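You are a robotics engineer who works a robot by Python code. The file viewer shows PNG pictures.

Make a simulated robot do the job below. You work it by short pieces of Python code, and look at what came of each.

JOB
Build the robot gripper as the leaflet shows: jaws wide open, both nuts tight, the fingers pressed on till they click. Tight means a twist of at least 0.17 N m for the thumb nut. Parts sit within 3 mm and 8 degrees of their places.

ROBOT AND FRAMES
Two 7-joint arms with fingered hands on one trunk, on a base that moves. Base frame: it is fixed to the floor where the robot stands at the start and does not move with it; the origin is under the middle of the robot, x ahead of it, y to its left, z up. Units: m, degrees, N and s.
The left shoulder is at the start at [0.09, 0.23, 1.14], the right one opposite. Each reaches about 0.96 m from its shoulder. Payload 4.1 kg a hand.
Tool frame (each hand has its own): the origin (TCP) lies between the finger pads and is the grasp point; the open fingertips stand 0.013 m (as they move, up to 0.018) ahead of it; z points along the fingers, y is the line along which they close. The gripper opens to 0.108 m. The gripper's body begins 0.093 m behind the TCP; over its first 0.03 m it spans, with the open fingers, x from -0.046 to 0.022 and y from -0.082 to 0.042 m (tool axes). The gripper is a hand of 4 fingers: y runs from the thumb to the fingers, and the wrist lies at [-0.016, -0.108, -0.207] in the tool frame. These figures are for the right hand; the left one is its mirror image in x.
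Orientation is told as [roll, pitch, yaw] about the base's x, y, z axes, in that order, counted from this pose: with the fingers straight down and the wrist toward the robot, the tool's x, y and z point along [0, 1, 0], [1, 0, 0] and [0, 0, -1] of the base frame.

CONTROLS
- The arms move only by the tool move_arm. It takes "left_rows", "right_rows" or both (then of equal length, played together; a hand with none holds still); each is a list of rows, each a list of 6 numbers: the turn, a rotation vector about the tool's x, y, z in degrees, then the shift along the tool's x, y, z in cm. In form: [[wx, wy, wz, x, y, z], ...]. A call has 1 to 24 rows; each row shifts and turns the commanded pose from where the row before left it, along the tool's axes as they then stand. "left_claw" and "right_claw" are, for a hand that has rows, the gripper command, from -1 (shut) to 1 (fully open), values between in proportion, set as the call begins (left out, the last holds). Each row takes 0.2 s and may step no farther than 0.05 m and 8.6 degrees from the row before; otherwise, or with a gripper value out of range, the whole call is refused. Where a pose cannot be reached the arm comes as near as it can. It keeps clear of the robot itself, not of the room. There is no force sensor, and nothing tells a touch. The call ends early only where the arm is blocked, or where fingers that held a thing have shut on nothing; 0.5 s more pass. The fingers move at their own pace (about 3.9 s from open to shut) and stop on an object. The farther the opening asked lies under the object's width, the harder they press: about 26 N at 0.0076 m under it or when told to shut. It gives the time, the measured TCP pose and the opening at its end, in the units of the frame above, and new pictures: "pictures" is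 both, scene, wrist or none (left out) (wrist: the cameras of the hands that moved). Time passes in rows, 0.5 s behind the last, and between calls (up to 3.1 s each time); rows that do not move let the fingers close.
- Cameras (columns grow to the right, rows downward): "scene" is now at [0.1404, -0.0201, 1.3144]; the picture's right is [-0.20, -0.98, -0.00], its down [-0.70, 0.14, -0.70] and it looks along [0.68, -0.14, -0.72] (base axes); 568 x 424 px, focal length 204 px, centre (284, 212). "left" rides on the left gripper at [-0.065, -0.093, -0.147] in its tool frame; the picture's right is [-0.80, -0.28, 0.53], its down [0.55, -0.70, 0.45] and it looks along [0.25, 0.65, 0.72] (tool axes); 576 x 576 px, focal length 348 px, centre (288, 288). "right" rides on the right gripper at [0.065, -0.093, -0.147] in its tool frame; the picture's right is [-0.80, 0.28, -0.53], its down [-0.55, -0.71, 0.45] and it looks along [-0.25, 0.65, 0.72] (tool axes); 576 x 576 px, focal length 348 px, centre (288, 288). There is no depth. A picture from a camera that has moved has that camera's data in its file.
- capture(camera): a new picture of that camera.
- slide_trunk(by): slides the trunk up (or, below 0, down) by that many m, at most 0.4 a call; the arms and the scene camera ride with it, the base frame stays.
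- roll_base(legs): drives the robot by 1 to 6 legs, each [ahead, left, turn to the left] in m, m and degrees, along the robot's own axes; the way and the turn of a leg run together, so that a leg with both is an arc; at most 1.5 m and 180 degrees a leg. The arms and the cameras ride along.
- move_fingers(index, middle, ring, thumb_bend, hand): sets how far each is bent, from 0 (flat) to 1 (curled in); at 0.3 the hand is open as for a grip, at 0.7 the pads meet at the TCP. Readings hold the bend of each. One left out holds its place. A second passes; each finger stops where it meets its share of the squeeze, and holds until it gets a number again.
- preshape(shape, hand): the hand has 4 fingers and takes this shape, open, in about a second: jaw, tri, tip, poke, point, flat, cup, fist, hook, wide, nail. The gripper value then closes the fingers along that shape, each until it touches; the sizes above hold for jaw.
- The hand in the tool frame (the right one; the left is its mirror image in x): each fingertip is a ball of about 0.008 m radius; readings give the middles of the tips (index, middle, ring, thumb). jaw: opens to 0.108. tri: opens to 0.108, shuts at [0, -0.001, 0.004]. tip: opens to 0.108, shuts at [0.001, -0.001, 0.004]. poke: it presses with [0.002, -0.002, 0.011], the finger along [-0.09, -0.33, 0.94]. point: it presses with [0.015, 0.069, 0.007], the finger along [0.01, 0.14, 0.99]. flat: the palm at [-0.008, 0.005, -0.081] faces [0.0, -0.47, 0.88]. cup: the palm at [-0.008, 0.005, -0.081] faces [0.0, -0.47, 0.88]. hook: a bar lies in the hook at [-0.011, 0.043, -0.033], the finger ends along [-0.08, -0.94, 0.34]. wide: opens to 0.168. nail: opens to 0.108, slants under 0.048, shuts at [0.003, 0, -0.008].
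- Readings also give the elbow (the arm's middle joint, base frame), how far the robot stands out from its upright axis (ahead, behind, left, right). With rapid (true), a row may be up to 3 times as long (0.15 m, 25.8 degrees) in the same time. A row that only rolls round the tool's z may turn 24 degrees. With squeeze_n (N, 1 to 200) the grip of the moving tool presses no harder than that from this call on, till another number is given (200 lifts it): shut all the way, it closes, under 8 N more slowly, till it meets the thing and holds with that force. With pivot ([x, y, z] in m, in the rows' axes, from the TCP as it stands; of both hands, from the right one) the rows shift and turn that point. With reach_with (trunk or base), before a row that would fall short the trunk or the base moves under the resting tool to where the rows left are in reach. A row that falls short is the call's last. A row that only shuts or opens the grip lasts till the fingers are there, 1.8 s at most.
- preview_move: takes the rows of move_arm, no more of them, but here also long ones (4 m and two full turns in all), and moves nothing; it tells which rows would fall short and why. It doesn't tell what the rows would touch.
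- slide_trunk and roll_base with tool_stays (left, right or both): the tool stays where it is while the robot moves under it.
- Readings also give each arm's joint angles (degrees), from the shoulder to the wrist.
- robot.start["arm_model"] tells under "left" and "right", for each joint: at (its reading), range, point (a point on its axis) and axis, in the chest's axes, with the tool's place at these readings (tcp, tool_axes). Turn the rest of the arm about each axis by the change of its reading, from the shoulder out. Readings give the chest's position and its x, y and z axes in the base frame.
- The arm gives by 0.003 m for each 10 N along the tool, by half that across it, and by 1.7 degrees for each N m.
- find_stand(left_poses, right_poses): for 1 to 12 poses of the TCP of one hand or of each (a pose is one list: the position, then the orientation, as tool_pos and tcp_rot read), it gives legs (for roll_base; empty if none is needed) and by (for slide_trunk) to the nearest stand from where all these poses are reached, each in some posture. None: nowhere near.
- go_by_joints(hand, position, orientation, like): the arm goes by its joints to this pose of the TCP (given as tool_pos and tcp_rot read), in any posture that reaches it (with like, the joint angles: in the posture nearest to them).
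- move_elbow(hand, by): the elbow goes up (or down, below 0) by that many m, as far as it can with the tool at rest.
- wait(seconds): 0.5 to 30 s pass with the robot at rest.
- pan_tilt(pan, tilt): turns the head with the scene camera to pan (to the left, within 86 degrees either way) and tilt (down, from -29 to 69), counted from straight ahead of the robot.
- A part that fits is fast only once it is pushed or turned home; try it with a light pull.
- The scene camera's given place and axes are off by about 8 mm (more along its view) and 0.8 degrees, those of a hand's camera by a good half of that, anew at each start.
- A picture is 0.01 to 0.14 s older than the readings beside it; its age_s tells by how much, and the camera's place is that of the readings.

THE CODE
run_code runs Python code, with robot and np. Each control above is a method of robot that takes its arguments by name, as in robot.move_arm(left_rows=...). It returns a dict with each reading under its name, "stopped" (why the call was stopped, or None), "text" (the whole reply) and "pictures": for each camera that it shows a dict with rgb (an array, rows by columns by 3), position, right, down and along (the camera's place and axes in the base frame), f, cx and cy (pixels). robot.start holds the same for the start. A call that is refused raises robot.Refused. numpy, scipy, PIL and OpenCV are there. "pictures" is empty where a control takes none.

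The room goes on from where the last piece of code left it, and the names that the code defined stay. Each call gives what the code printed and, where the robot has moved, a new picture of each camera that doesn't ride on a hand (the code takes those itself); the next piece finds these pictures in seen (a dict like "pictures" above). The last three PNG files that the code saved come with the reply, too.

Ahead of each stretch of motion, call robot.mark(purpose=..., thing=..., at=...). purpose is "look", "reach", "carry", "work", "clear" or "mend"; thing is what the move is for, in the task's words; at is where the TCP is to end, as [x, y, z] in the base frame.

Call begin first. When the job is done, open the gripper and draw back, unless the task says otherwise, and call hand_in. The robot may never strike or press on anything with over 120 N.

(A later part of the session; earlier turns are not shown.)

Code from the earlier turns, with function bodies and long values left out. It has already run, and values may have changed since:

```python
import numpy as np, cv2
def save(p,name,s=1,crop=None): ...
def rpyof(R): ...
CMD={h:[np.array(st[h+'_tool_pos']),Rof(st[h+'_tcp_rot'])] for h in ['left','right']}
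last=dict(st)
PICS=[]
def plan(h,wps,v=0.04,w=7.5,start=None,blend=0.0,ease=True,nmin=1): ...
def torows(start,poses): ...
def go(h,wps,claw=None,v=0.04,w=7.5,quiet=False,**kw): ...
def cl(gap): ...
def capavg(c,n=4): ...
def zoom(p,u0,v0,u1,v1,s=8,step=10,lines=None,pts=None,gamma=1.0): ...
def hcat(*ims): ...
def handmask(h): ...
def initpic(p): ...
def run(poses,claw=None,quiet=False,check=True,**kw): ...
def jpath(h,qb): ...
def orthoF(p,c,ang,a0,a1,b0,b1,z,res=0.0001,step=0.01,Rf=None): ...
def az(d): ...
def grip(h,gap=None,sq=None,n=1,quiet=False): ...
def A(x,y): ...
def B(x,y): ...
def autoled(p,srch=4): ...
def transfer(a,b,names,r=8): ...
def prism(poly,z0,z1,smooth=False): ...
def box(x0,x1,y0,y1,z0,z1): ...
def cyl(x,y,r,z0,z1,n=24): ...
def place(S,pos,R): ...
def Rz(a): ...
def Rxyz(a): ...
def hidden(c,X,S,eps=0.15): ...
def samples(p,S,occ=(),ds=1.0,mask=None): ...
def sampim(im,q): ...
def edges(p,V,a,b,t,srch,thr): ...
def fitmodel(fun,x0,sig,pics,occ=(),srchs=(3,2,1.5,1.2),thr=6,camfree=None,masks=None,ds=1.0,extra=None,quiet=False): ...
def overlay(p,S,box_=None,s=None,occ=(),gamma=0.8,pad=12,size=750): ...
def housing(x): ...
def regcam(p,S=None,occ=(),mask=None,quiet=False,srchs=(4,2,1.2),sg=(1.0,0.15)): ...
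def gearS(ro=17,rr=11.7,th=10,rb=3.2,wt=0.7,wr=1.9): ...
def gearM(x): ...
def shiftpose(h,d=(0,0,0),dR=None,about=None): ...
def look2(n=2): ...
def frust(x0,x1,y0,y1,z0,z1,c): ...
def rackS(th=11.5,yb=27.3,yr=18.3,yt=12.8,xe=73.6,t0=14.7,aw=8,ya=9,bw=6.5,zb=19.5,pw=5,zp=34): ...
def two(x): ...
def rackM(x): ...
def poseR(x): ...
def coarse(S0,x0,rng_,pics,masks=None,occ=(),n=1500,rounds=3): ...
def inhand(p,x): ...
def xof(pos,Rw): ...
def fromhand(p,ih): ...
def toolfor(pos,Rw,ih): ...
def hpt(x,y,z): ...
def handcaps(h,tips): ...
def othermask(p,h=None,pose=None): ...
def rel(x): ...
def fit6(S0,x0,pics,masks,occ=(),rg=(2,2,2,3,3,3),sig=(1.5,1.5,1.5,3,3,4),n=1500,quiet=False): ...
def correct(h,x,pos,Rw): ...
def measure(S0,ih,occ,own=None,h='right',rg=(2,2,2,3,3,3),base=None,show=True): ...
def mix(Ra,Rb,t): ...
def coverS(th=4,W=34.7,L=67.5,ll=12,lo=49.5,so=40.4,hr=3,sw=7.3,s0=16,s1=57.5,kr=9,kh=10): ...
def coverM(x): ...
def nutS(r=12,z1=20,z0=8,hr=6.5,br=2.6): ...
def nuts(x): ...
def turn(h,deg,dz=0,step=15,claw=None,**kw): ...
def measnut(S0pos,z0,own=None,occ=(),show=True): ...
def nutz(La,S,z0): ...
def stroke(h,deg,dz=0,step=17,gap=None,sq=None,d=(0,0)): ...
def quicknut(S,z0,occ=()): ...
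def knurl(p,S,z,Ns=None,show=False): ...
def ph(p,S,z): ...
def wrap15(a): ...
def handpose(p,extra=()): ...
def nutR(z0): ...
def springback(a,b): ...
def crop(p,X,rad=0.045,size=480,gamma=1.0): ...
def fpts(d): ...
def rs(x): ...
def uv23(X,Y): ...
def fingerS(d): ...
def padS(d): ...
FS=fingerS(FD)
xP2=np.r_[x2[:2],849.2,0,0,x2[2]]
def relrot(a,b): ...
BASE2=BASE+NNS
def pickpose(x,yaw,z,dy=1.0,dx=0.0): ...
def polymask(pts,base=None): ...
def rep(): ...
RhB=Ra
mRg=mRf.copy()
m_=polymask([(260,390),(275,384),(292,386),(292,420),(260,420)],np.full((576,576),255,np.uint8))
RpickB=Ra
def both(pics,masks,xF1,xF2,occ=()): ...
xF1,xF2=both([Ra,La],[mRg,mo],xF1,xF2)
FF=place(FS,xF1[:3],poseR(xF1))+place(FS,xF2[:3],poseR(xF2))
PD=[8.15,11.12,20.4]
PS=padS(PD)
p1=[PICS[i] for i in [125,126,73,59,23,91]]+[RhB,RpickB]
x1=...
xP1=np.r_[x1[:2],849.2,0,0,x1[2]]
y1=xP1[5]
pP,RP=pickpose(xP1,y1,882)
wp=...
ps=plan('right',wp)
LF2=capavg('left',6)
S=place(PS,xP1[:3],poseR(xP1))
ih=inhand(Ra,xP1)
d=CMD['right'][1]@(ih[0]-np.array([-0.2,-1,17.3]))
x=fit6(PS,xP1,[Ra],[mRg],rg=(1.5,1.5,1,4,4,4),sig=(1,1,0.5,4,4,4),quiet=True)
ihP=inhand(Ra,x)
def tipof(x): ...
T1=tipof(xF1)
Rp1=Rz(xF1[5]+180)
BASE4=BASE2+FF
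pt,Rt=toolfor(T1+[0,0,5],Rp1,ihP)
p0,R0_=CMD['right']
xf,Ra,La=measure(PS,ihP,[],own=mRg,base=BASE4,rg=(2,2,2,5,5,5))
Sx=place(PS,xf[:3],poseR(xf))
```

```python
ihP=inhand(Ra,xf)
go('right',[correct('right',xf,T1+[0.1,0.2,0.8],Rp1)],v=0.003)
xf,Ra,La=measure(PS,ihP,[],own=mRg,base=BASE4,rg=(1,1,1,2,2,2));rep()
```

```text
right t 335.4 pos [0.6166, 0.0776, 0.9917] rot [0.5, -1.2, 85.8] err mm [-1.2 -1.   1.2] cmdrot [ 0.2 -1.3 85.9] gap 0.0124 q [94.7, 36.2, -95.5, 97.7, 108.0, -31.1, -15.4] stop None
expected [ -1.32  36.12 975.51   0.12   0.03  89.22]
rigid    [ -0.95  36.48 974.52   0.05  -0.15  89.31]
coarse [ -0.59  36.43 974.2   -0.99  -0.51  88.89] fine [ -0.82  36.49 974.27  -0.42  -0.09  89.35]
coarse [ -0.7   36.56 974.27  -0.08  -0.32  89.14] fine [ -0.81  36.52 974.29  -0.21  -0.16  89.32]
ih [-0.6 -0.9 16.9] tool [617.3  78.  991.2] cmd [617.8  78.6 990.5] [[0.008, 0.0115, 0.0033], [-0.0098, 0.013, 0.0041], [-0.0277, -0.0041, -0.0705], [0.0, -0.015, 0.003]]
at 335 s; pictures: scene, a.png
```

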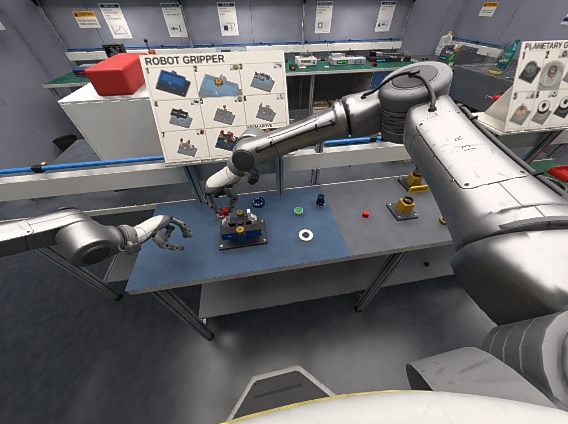

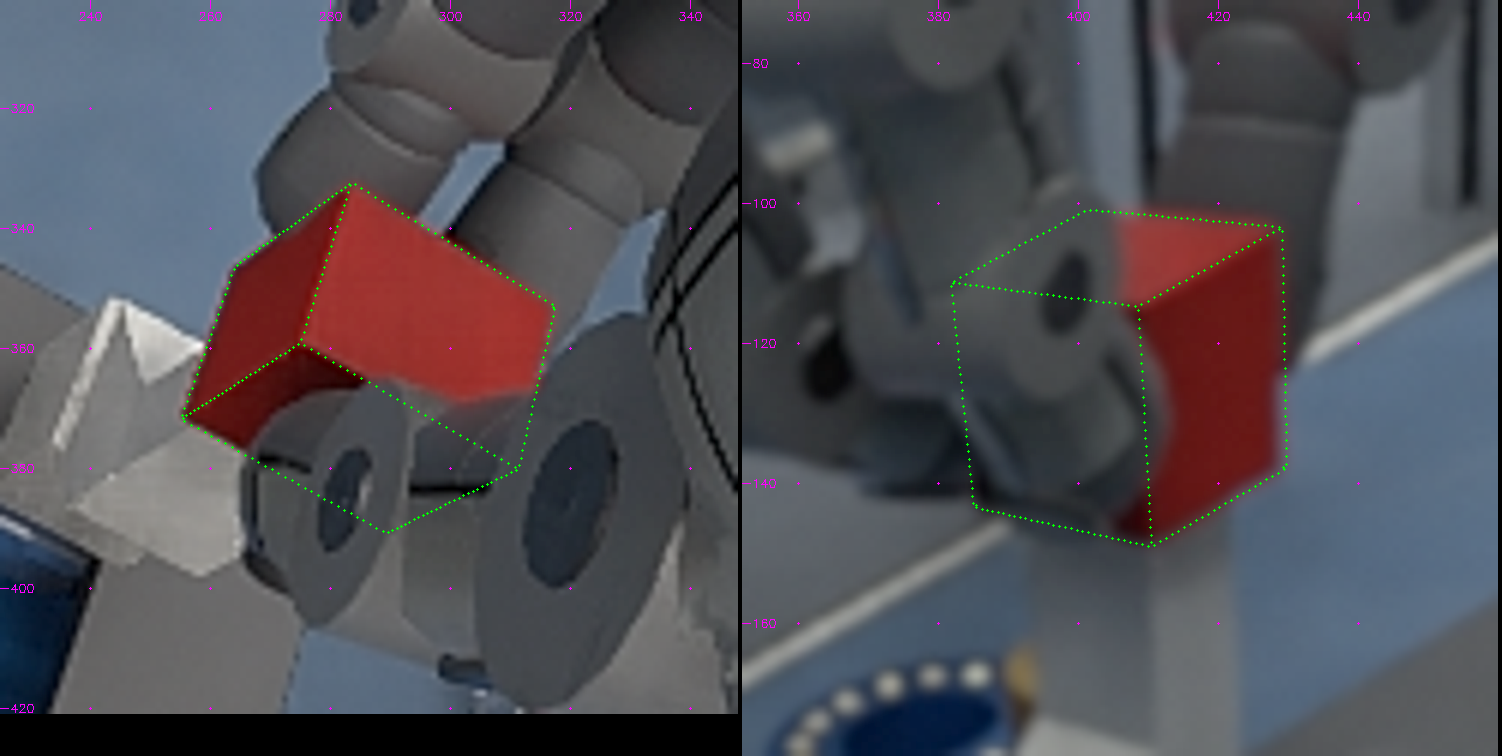

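```python
ihP=inhand(Ra,xf)
pc,Rc=shiftpose('right',(0.7,0,-0.6))
robot.mark(purpose='work',thing='first red pad',at=[round(float(v),4) for v in pc-[0,0,0.017]])
go('right',[(pc,Rc,0.0015),(pc-[0,0,0.007],Rc)],v=0.003)
xf,Ra,La=measure(PS,ihP,[],own=mRg,base=BASE4,rg=(1,1,2.5,3,3,2));rep()
```

```text
right t 336.7 pos [0.6173, 0.0771, 0.9853] rot [0.5, -1.3, 85.9] err mm [-1.2 -1.5  2.4] cmdrot [ 0.2 -1.3 85.9] gap 0.0128 q [94.0, 35.8, -95.7, 97.3, 107.5, -30.7, -15.6] stop None
expected [ -0.69  36.25 967.67  -0.08   0.06  89.27]
rigid    [ -0.05  36.23 966.14  -0.13  -0.13  89.34]
coarse [  0.06  36.11 966.04  -0.57  -0.01  88.73] fine [ -0.14  36.09 966.14  -0.78   0.31  89.46]
coarse [  0.11  36.02 965.99  -1.23  -0.05  89.11] fine [ -0.14  36.07 966.14  -0.87   0.33  89.46]
ih [-0.5 -1.  16.9] tool [618.   77.7 983. ] cmd [618.5  78.6 982.9] [[0.008, 0.0115, 0.0033], [-0.0098, 0.013, 0.0041], [-0.0277, -0.0041, -0.0705], [0.0, -0.0154, 0.0016]]
at 337 s; pictures: scene, a.png
```

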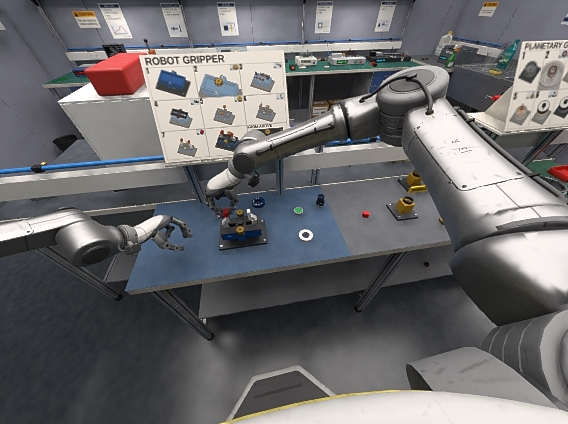

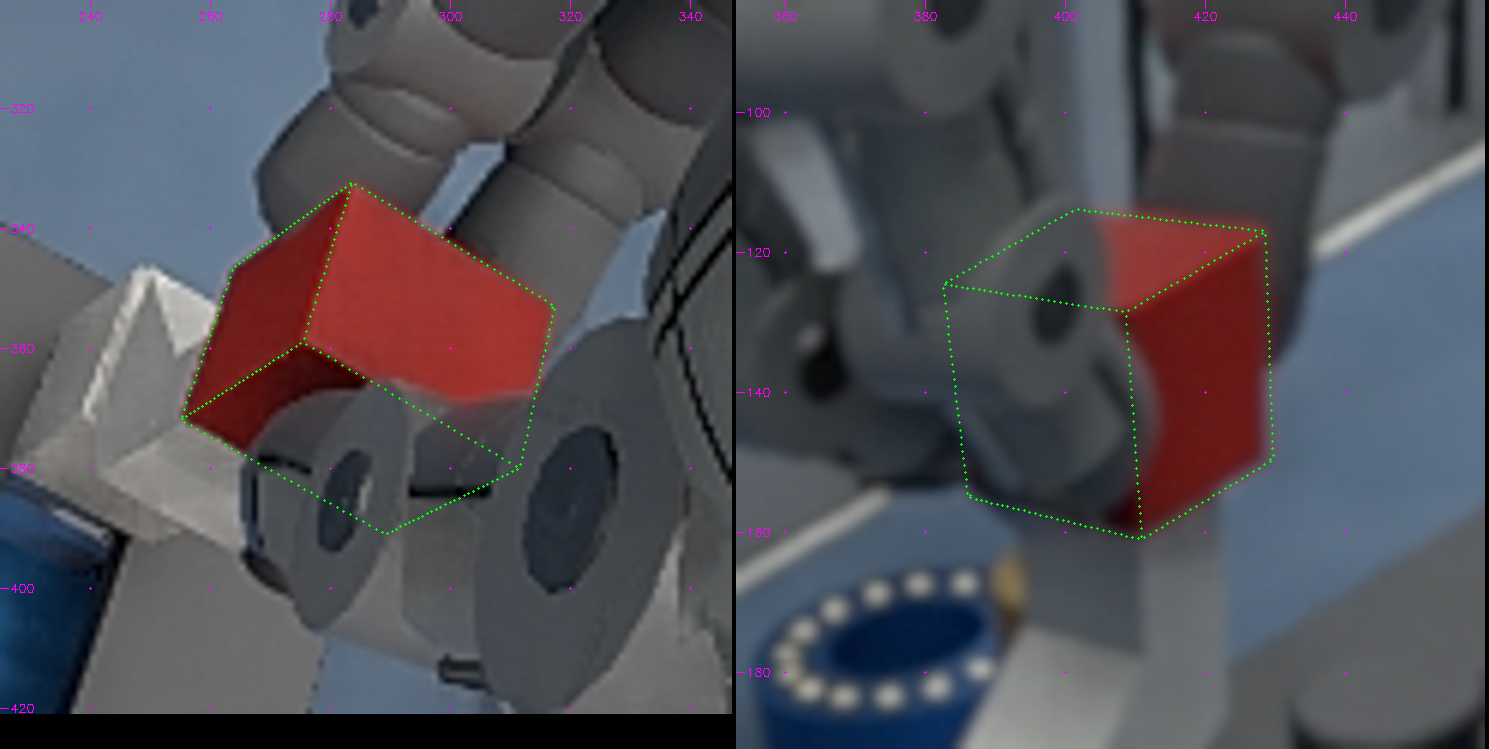

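```python
ihP=inhand(Ra,xf)
go('right',[shiftpose('right',(0,0.8,-14))],v=0.003,claw=-1,squeeze_n=20)
xf,Ra,La=measure(PS,ihP,[],own=mRg,base=BASE4,rg=(1.5,1.5,3,3,3,2));rep();Lr1=La;Rr1=Ra
```

```text
right t 338.4 pos [0.617, 0.0776, 0.9724] rot [0.4, -1.3, 85.9] err mm [-1.5 -1.8  3.5] cmdrot [ 0.2 -1.3 85.9] gap 0.0117 q [93.0, 35.1, -96.0, 96.7, 106.5, -30.1, -15.5] stop None
expected [ -0.94  36.07 955.92  -0.86   0.4   89.42]
rigid    [ -0.2   36.89 955.76  -0.87   0.15  89.46]
coarse [  0.24  36.82 955.92  -0.76  -1.21  88.65] fine [ -0.05  36.81 956.05  -0.75  -0.54  89.32]
coarse [  0.15  36.79 956.02  -0.62  -1.03  88.87] fine [ -0.06  36.81 956.04  -0.73  -0.49  89.33]
ih [-0.6 -1.1 16.6] tool [618.   78.5 972.7] cmd [618.5  79.4 968.9] [[0.0099, 0.0112, 0.0048], [-0.0099, 0.0124, 0.0042], [-0.0277, -0.0041, -0.0705], [0.0, -0.0154, 0.0016]]
at 338 s; pictures: scene, a.png
```

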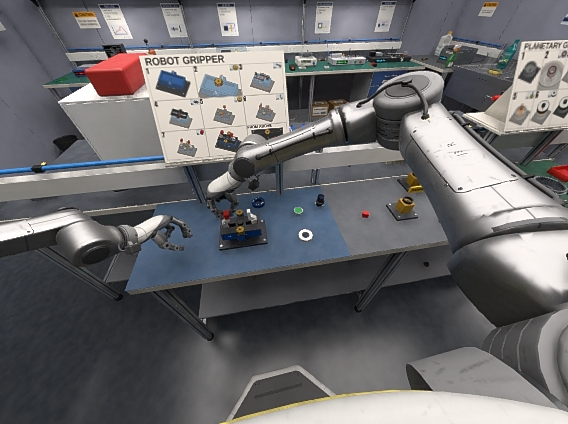

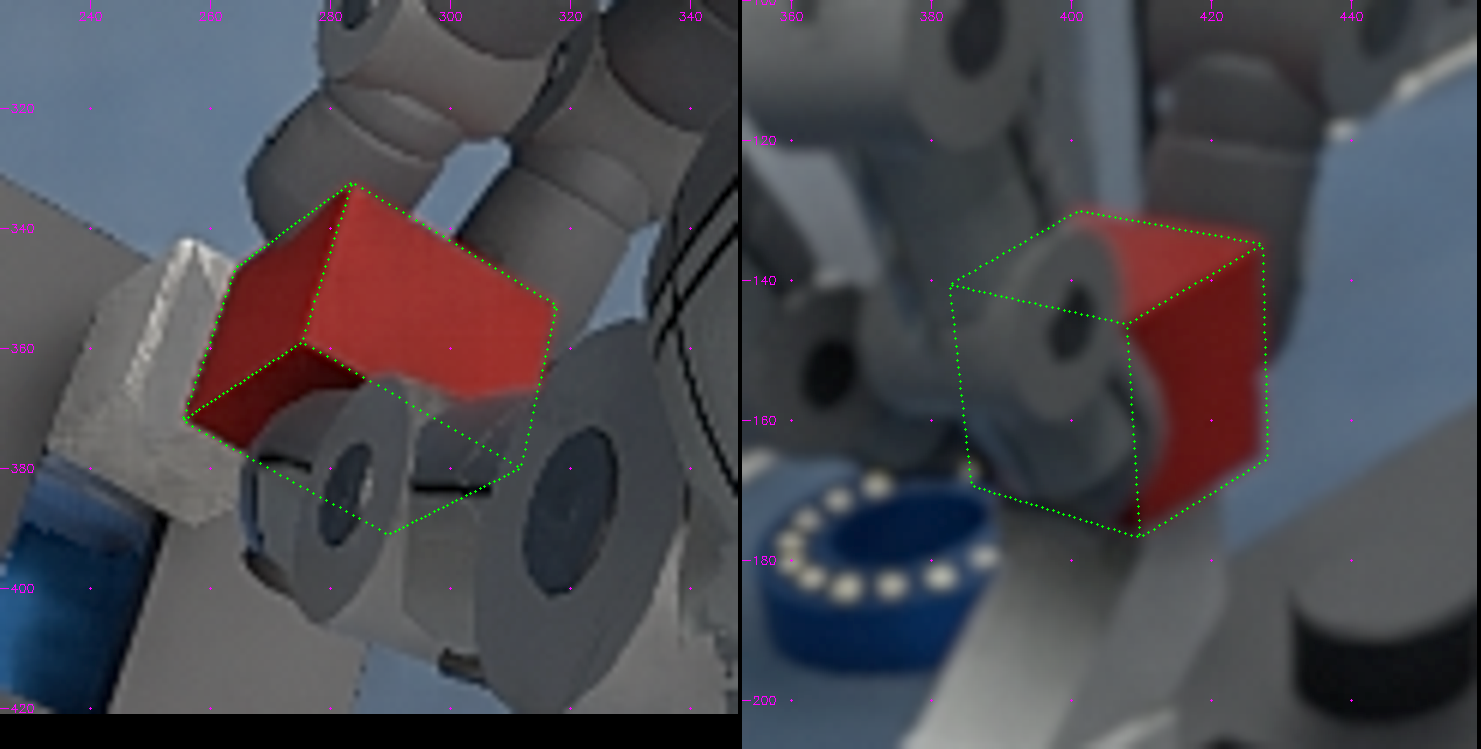

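```python
ihP=inhand(Ra,xf)
go('right',[shiftpose('right',(0,0,6.7))],v=0.003)
xf,Ra,La=measure(PS,ihP,[],own=mRg,base=BASE4,rg=(1,1,2.5,2,2,2),show=False);rep();Lr2=La;Rr2=Ra
save(hcat(*[zoom(p,370,110,450,200,8) for p in (Lr1,Lr2)]),'b')
```

```text
right t 340.5 pos [0.6171, 0.0784, 0.9764] rot [0.5, -1.3, 85.9] err mm [-1.4 -1.   0.8] cmdrot [ 0.2 -1.3 85.9] gap 0.011 q [93.4, 35.5, -96.0, 97.4, 106.3, -30.2, -15.0] stop None
expected [ -0.75  36.65 959.94  -0.72  -0.15  89.31]
rigid    [ -0.8   36.33 959.53  -0.69  -0.34  89.29]
coarse [ -0.63  36.16 958.93  -1.43  -1.14  89.24] fine [ -0.82  36.25 959.08  -1.28  -0.97  90.32]
coarse [ -0.6   36.1  958.98  -1.52  -1.26  89.19] fine [ -0.8   36.27 959.05  -1.29  -0.98  90.33]
ih [-0.7 -1.2 17.1] tool [617.2  78.  976.2] cmd [618.5  79.4 975.6] [[0.0107, 0.011, 0.0048], [-0.0086, 0.0129, 0.0046], [-0.0277, -0.0041, -0.0705], [0.0001, -0.0156, 0.0026]]
at 340 s; pictures: scene, b.png
```

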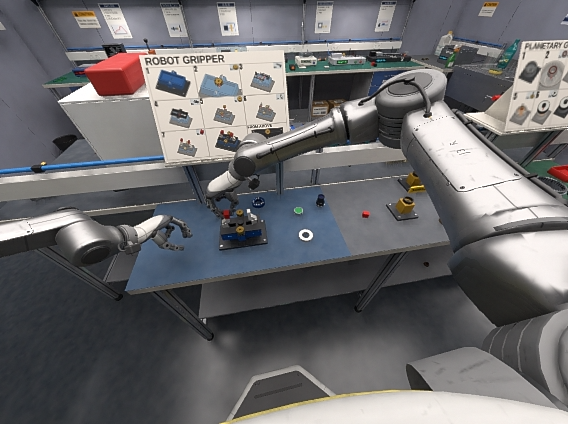

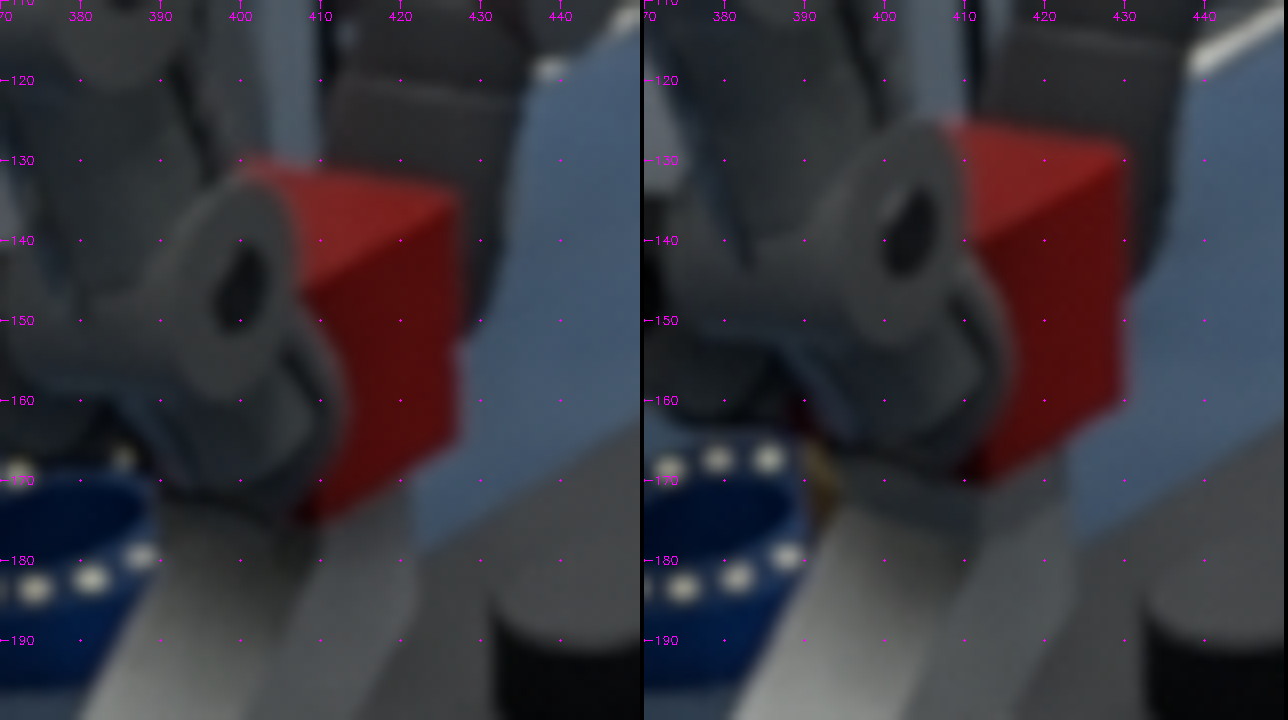

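```python
ihP=inhand(Ra,xf)
go('right',[shiftpose('right',(0.4,0,16))],v=0.006)
xf,Ra,La=measure(PS,ihP,[],own=mRg,base=BASE4,rg=(1,1,2,2,2,2));rep();ihP=inhand(Ra,xf)
Sx=place(PS,xf[:3],poseR(xf));mo=othermask(La)&handmask('left')
def refing(xF,pics,masks,occ):
    return fitmodel(lambda x:place(FS,x[:3],poseR(x)),xF,[0.4,1.5,0.2,0.5,0.5,1],pics,masks=masks,occ=occ,srchs=(3,2,1.2),quiet=True)
xF1n=refing(xF1,[Ra,La],[mRg,mo],BASE2+Sx);print(rel(xF1n),rel(np.r_[tipof(xF1n),0,0,0]))
```

```text
right t 341.8 pos [0.6179, 0.078, 0.9919] rot [0.5, -1.3, 85.9] err mm [-1.  -1.4  0.3] cmdrot [ 0.2 -1.3 85.9] gap 0.011 q [94.7, 36.2, -95.5, 97.6, 108.2, -31.1, -15.6] stop None
expected [ -0.58  35.96 975.2   -1.29  -0.78  90.31]
rigid    [ -0.16  35.84 974.6   -1.42  -0.95  90.37]
coarse [ -0.    35.83 974.7   -1.07  -1.43  89.81] fine [ -0.1   36.04 974.42  -1.06  -0.8   90.54]
coarse [  0.01  35.68 974.66  -1.36  -1.3   89.34] fine [ -0.11  36.02 974.43  -1.1   -0.79  90.54]
ih [-0.7 -1.  17.2] tool [617.9  77.6 991.7] cmd [618.9  79.4 991.6] [[0.0107, 0.011, 0.0048], [-0.0086, 0.0129, 0.0046], [-0.0277, -0.0041, -0.0705], [0.0001, -0.0156, 0.0026]]
[ -0.12  49.43 916.08  -0.16  -0.12 -90.42] [ -0.34  36.59 973.61   0.     0.     1.86]
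at 342 s; pictures: scene, a.png
```

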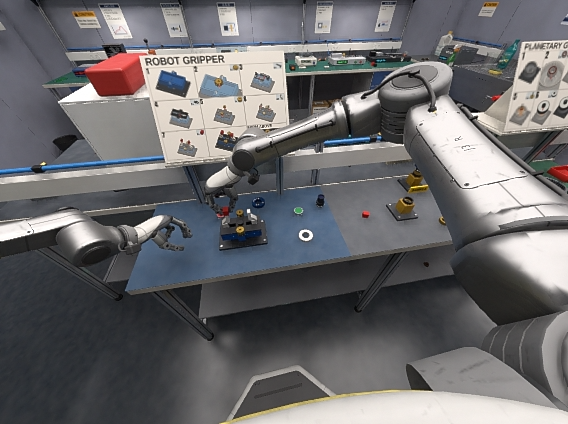

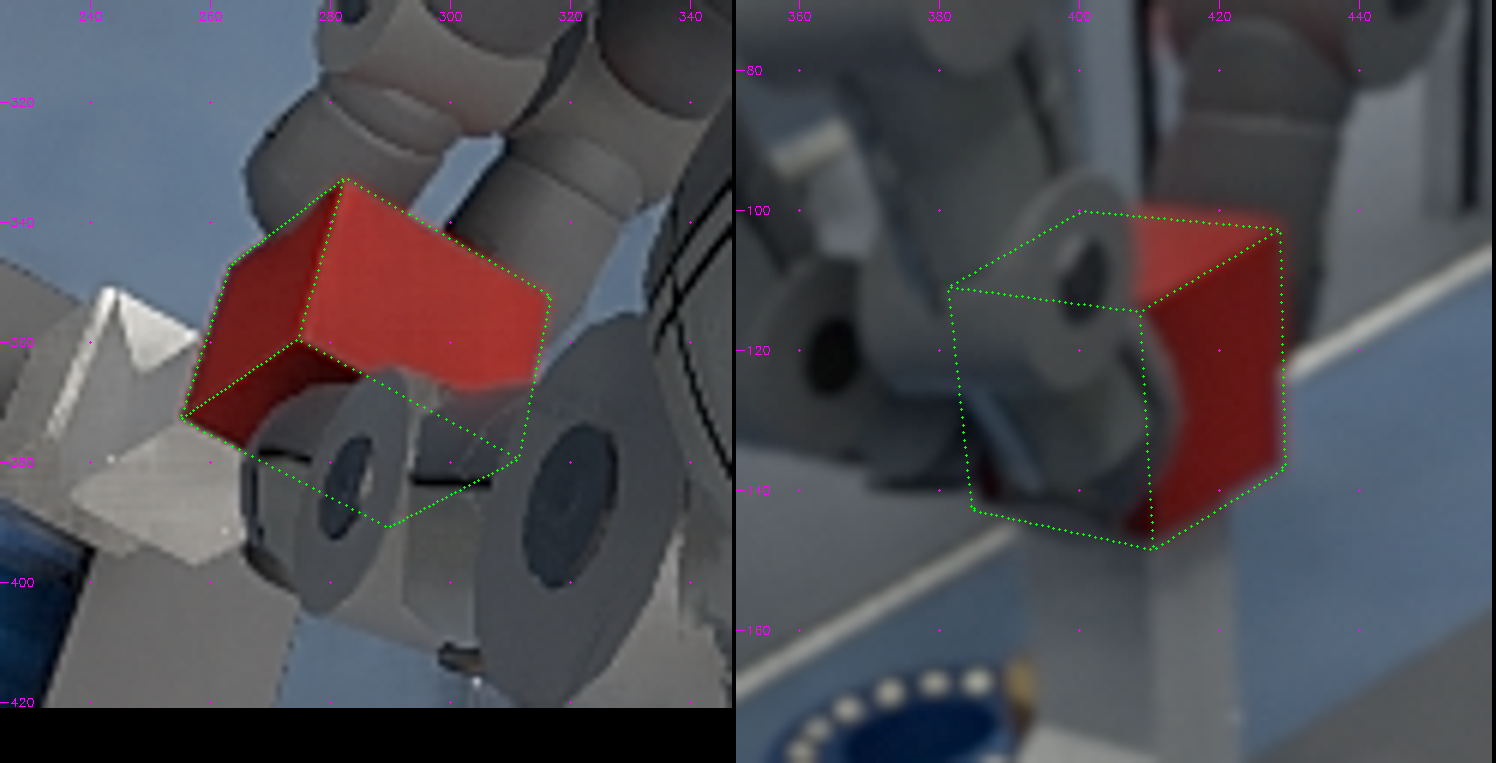

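```python
xF1=xF1n;T1=tipof(xF1);FF=place(FS,xF1[:3],poseR(xF1))+place(FS,xF2[:3],poseR(xF2));BASE4=BASE2+FF
pc,Rc=correct('right',xf,T1+[0.1,0,0],Rz(xF1[5]+180))
go('right',[(pc,Rc,0.0015),(pc+[0,0.0003,-0.016],Rc,0.004),(pc+[0,0.0004,-0.026],Rc,0.003)],claw=-1,squeeze_n=24)
xf,Ra,La=measure(PS,ihP,[],own=mRg,base=BASE4,rg=(1.5,1.5,3,3,3,2));rep();Lr3=La;Rr3=Ra
Sx=place(PS,xf[:3],poseR(xf));mo=othermask(La)&handmask('left');xn=refing(xF1,[Ra,La],[mRg,mo],BASE2+Sx);print(rel(xn),rel(np.r_[tipof(xn),0,0,0]))
save(hcat(*[zoom(p,370,110,450,240,7) for p in (Lr1,Lr3)]),'b')
```

```text
right t 344.1 pos [0.6174, 0.0784, 0.9735] rot [0.7, -2.5, 85.0] err mm [-1.6 -1.7  8.7] cmdrot [ 1.  -2.3 84.9] gap 0.0111 q [92.5, 35.3, -96.1, 96.8, 106.2, -28.9, -14.9] stop None
expected [  0.08  37.49 956.15   0.15  -0.53  89.55]
rigid    [ -0.06  37.73 954.86   0.03  -0.78  89.67]
coarse [  0.41  37.21 955.78   0.49  -0.84  88.03] fine [  0.1   36.85 956.24   0.18  -0.69  88.79]
coarse [  0.18  36.83 956.21  -0.04  -0.65  88.28] fine [  0.04  36.77 956.34   0.11  -0.63  88.79]
ih [-0.8 -1.9 15.7] tool [618.   78.9 972.1] cmd [619.   80.1 964.8] [[0.009, 0.0107, 0.0037], [-0.0097, 0.012, 0.0038], [-0.0277, -0.0041, -0.0705], [0.0007, -0.0148, 0.0019]]
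[ -0.12  49.62 916.06  -0.3    0.03 -90.47] [ -0.21  36.92 973.62   0.     0.     1.86]
at 344 s; pictures: scene, a.png, b.png
```

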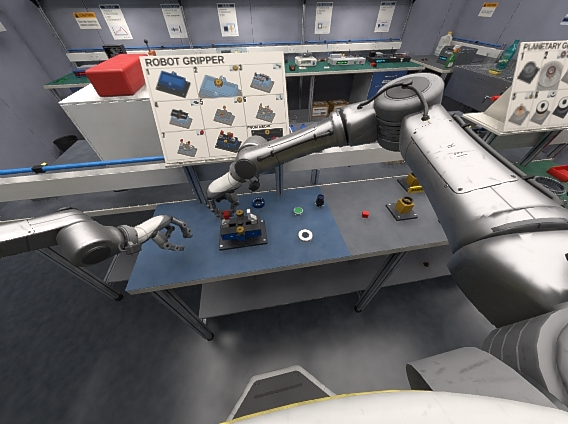

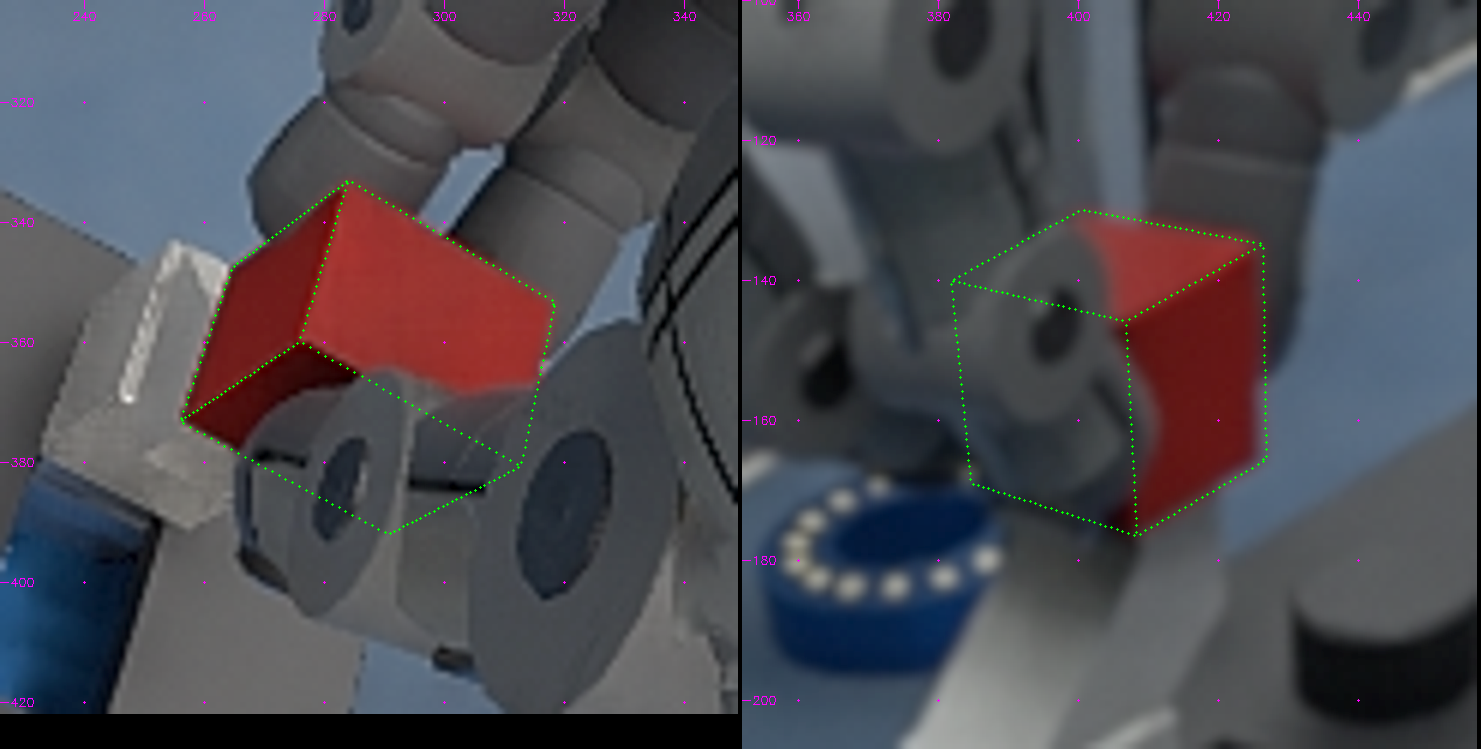

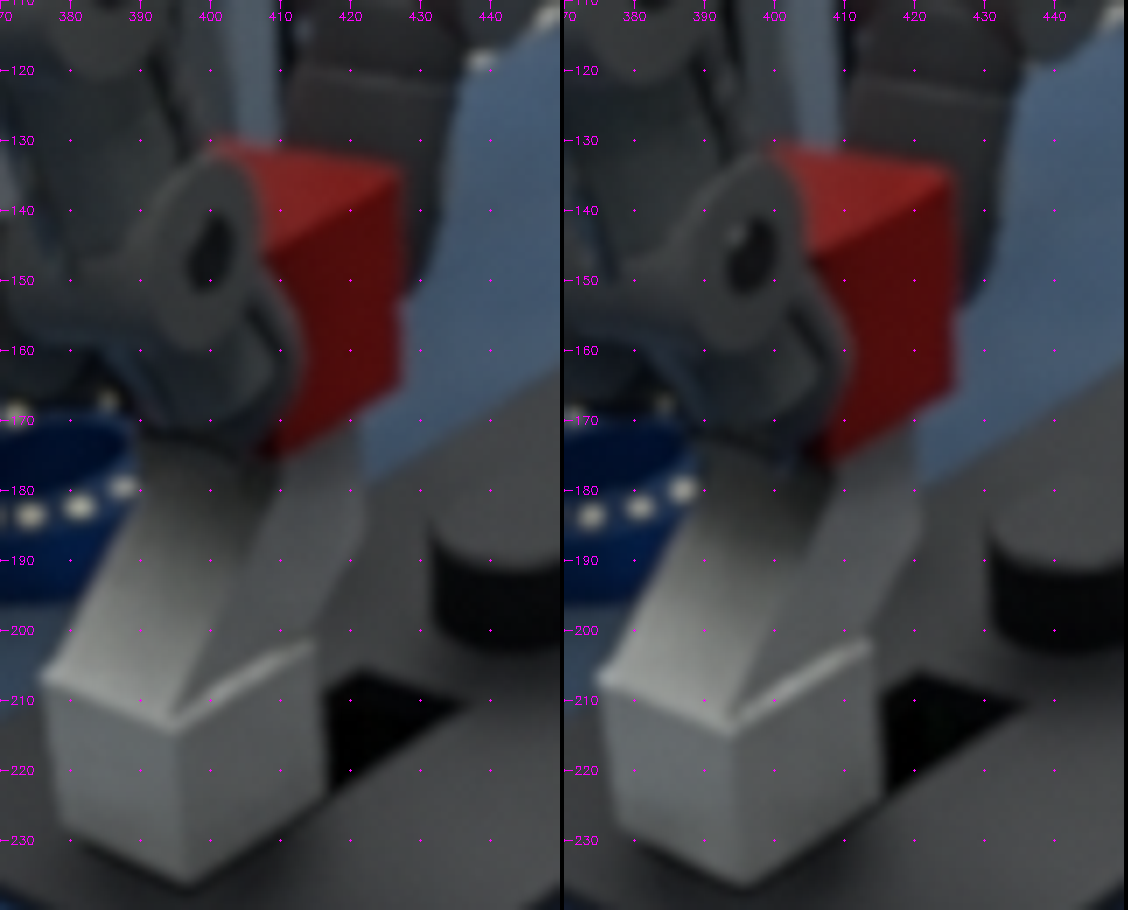

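```python
ihP=inhand(Ra,xf)
go('right',[shiftpose('right',(0,0,7))+(0.0035,),shiftpose('right',(0,0,9.3))+(0.0012,)])
xf,Ra,La=measure(PS,ihP,[],own=mRg,base=BASE4,rg=(1,1,2.5,2,2,2),show=False);rep();Lr4=La;Rr4=Ra
Sx=place(PS,xf[:3],poseR(xf));mo=othermask(La)&handmask('left');xn=refing(xF1,[Ra,La],[mRg,mo],BASE2+Sx);print(rel(xn),rel(np.r_[tipof(xn),0,0,0]))
save(hcat(*[zoom(p,370,110,450,240,7) for p in (Lr3,Lr4,Lr2)]),'b')
```

```text
right t 345.6 pos [0.6183, 0.0793, 0.9746] rot [0.9, -2.2, 84.9] err mm [-0.7 -0.8  0.5] cmdrot [ 1.  -2.3 84.9] gap 0.0101 q [92.7, 35.6, -96.0, 97.2, 106.2, -29.2, -14.5] stop None
expected [  0.19  36.63 958.92   0.06  -0.1   88.59]
rigid    [  0.32  36.76 957.85  -0.09  -0.35  88.73]
coarse [  0.29  37.03 956.67  -0.63  -0.97  87.54] fine [  0.08  37.02 956.86  -0.56  -0.18  88.61]
coarse [  0.3   37.22 956.79  -0.05  -1.06  88.13] fine [  0.1   37.06 956.86  -0.43  -0.24  88.61]
ih [-0.6 -1.6 16.7] tool [618.4  79.  973.6] cmd [619.   80.1 974.1] [[0.0087, 0.0113, 0.0056], [-0.009, 0.0119, 0.0046], [-0.0277, -0.0041, -0.0705], [0.0007, -0.0148, 0.0019]]
[ -0.1   49.73 916.16  -0.44  -0.   -90.5 ] [ -0.23  37.17 973.76   0.     0.     1.86]
at 346 s; pictures: scene, b.png
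```

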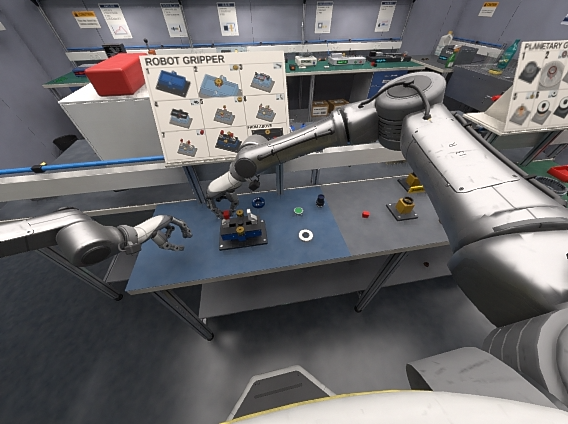

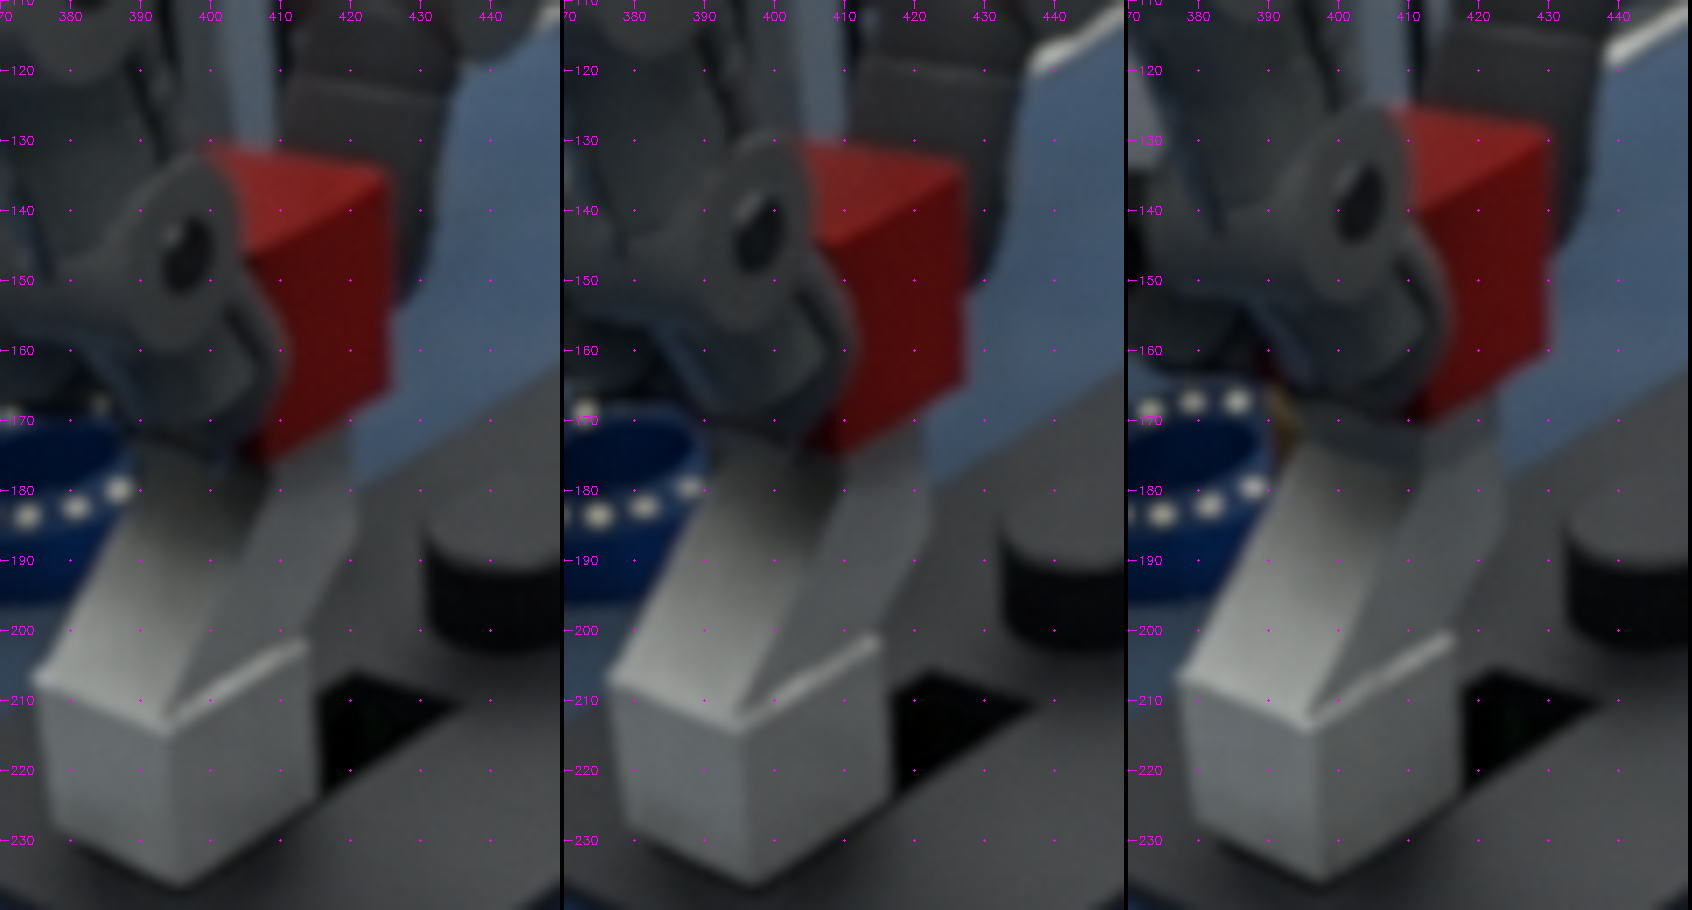

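```python
def trk(a,b,pts,w=11):
    f=lambda p:cv2.resize(np.clip(p['rgb'][...,2].astype(np.float32)*110/p['rgb'][300:360,400:440,2].mean(),0,255).astype(np.uint8),None,fx=2,fy=2,interpolation=cv2.INTER_CUBIC)
    P=np.array(pts,np.float32)[:,None]*2;q,st,er=cv2.calcOpticalFlowPyrLK(f(a),f(b),P,None,winSize=(2*w,2*w),maxLevel=2);return ((q-P)[:,0]/2).round(2).tolist()
pts=[(424,167),(420,186),(394,213),(396,235),(433,190)]
for p in (Lr1,Lr2,Lr4): print(trk(Lr3,p,pts))
ihP=inhand(Ra,xf)
go('right',[shiftpose('right',(0,0,0.8))],v=0.001)
xf,Ra,La=measure(PS,ihP,[],own=mRg,base=BASE4,rg=(1,1,2.5,2,2,2),show=False);rep();Lr5=La;Rr5=Ra
print(trk(Lr3,Lr5,pts))
save(hcat(*[zoom(p,370,110,450,240,7) for p in (Lr3,Lr4,Lr5)]),'b')
```

```text
[[1.4199999570846558, -0.5400000214576721], [0.9700000286102295, 0.4000000059604645], [1.1200000047683716, -0.2800000011920929], [0.7699999809265137, -0.550000011920929], [0.949999988079071, -0.3100000023841858]]
[[3.9700000286102295, -5.429999828338623], [2.1700000762939453, 0.05999999865889549], [2.819999933242798, -0.4300000071525574], [1.6399999856948853, -0.8899999856948853], [1.7799999713897705, -0.33000001311302185]]
[[1.4800000190734863, -1.0499999523162842], [1.4199999570846558, -0.10999999940395355], [1.5, -0.2199999988079071], [1.2300000190734863, -0.3400000035762787], [1.7300000190734863, -0.009999999776482582]]
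right t 346.3 pos [0.6195, 0.0792, 0.9753] rot [0.9, -2.2, 84.9] err mm [ 0.5 -0.9  0.4] cmdrot [ 1.  -2.3 84.9] gap 0.0095 q [92.8, 35.6, -95.9, 97.1, 106.2, -29.2, -14.5] stop None
expected [  1.16  37.46 958.61  -0.28  -0.05  88.55]
rigid    [  0.33  37.15 957.78  -0.39  -0.26  88.64]
coarse [  0.48  37.18 957.67  -0.67  -0.89  87.96] fine [  0.35  37.17 957.69  -0.64  -0.22  88.64]
coarse [  0.62  37.27 957.68  -0.38  -1.36  87.9 ] fine [  0.4   37.27 957.57  -0.58  -0.23  88.67]
ih [-0.7 -1.5 16.9] tool [618.6  79.1 974.6] cmd [619.   80.1 974.9] [[0.0087, 0.0113, 0.0056], [-0.009, 0.0119, 0.0046], [-0.0277, -0.0041, -0.0705], [0.0007, -0.0148, 0.0019]]
[[1.0399999618530273, -2.4200000762939453], [0.9900000095367432, -0.3400000035762787], [1.409999966621399, -0.550000011920929], [1.0, -0.47999998927116394], [1.7300000190734863, -0.20000000298023224]]
at 346 s; pictures: scene, b.png
```

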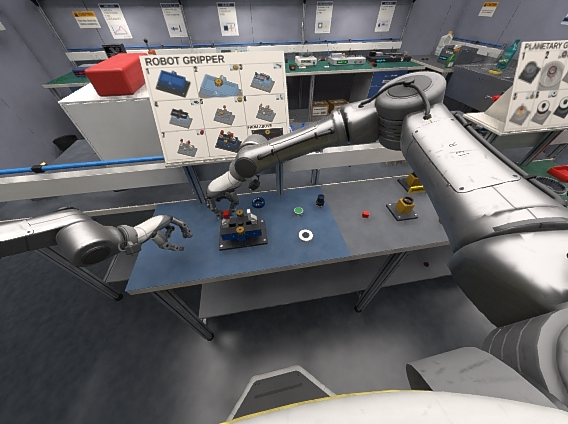

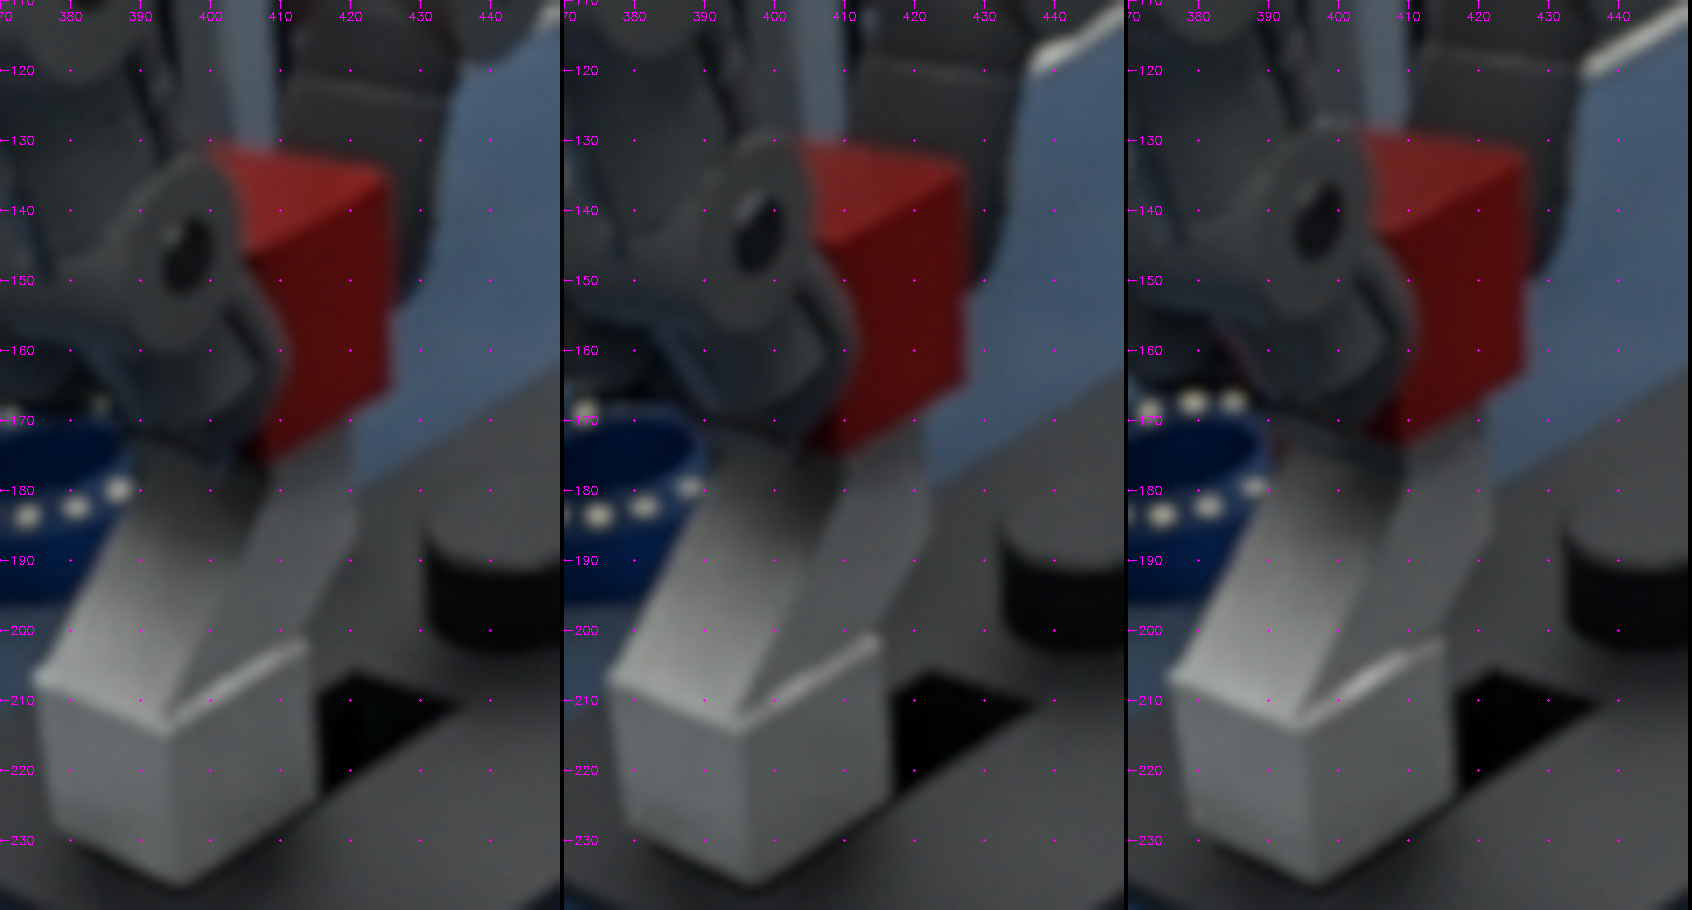

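```python
go('right',[shiftpose('right',(0,0,-4.5))],v=0.0025,quiet=True)
robot.mark(purpose='clear',thing='first red pad',at=[0.619,0.08,1.0])
grip('right',0.029)
Ra,La=look2(3);RrelP1,LrelP1=Ra,La
for p in (Ra,La): initpic(p)
xQ1=np.r_[tipof(xn)-[0,0,17.4],xn[3:5],xn[5]+180];Q1=place(PS,xQ1[:3],poseR(xQ1));mo=othermask(La)&handmask('left')
for p,m in ((Ra,mRg),(La,mo)): regcam(p,S=BASE2,occ=FF+Q1,mask=m,quiet=True)
xF1=refing(xn,[Ra,La],[mRg,mo],BASE2+Q1);xF2=refing(xF2,[Ra,La],[mRg,mo],BASE2+Q1);print(rel(xF1),rel(xF2))
FF=place(FS,xF1[:3],poseR(xF1))+place(FS,xF2[:3],poseR(xF2))
xQ1=fit6(PS,xQ1,[Ra,La],[mRg,mo],BASE2+FF,rg=(1,1,1,2,2,2));Q1=place(PS,xQ1[:3],poseR(xQ1))
save(hcat(overlay(Ra,FF+Q1,occ=BASE2,size=900),overlay(La,FF+Q1,occ=BASE2,size=900)),'b')
p2=[PICS[i] for i in [61,23,24,6,8]]+[RhB,RpickB]
x2=fitmodel(lambda x:place(PS,[x[0],x[1],849.2],Rz(x[2])),xP2[[0,1,5]],[2,2,3],p2,camfree=[(0.6,0.08)]*7,srchs=(4,3,2,1.5,1.2));xP2=np.r_[x2[:2],849.2,0,0,x2[2]]
y2=xP2[5];pP,RP=pickpose(xP2,y2,882)
p0,R0_=CMD['right']
wp=[(np.r_[p0[:2],1.0],R0_,0.02),(np.r_[p0[0]-0.005,p0[1]-0.03,1.012],[0,0,78]),(np.r_[0.61,-0.05,1.012],[0,0,55]),(np.r_[pP[0],pP[1]+0.025,0.925],[0,0,y2+3]),(np.r_[pP[:2],0.898],RP),(pP,RP,0.015)]
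ps=plan('right',wp);print(len(ps));print(robot.preview_move(right_rows=torows(CMD['right'],ps))['text'])
```

```text
right t 348.6 pos [0.6178, 0.079, 0.9714] rot [0.9, -2.3, 84.9] err mm [-1.2 -1.1  1. ] cmdrot [ 1.  -2.3 84.9] gap 0.0283 q [93.1, 35.4, -96.9, 97.1, 106.6, -28.2, -14.8] stop None
[[0.0091, 0.023, 0.0047], [-0.0094, 0.0215, 0.0048], [-0.0275, -0.0084, -0.0608], [-0.0014, -0.023, 0.0025]] [0.59, 0.59, 0.96, 0.59]
[ -0.22  49.9  916.11  -0.39  -0.14 -90.91] [  0.52 -47.94 916.36  -0.33  -0.25  92.36]
coarse [ -0.19  37.17 956.11  -0.51  -0.89  88.66] fine [ -0.28  37.22 956.32  -0.3   -0.81  88.74]
fit n [118, 166, 164, 51, 137, 159, 160] med 0.11 x [ 614.5  -443.28  -23.14] sd [0.3  0.29 0.21]
  cam 61 [0.47 0.31 0.39] [0.02 0.04 0.01]
  cam 23 [ 0.04 -0.03 -0.14] [-0.01  0.   -0.  ]
  cam 24 [-0.17 -0.25 -0.19] [-0.01 -0.02  0.01]
  cam 6 [-0.64 -0.53 -0.04] [-0.09  0.02 -0.01]
  cam 8 [ 0.15  0.36 -0.02] [ 0.04 -0.02  0.01]
  cam 158 [0.08 0.06 0.23] [ 0.01  0.01 -0.01]
  cam 160 [0.03 0.02 0.21] [ 0.01  0.01 -0.01]
19
every row is in reach
right fingertips at the last pose, as now bent (base frame): [[0.638, -0.446, 0.878], [0.631, -0.462, 0.879], [0.597, -0.467, 0.944], [0.593, -0.437, 0.88]]
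at 349 s; pictures: scene, b.png
```

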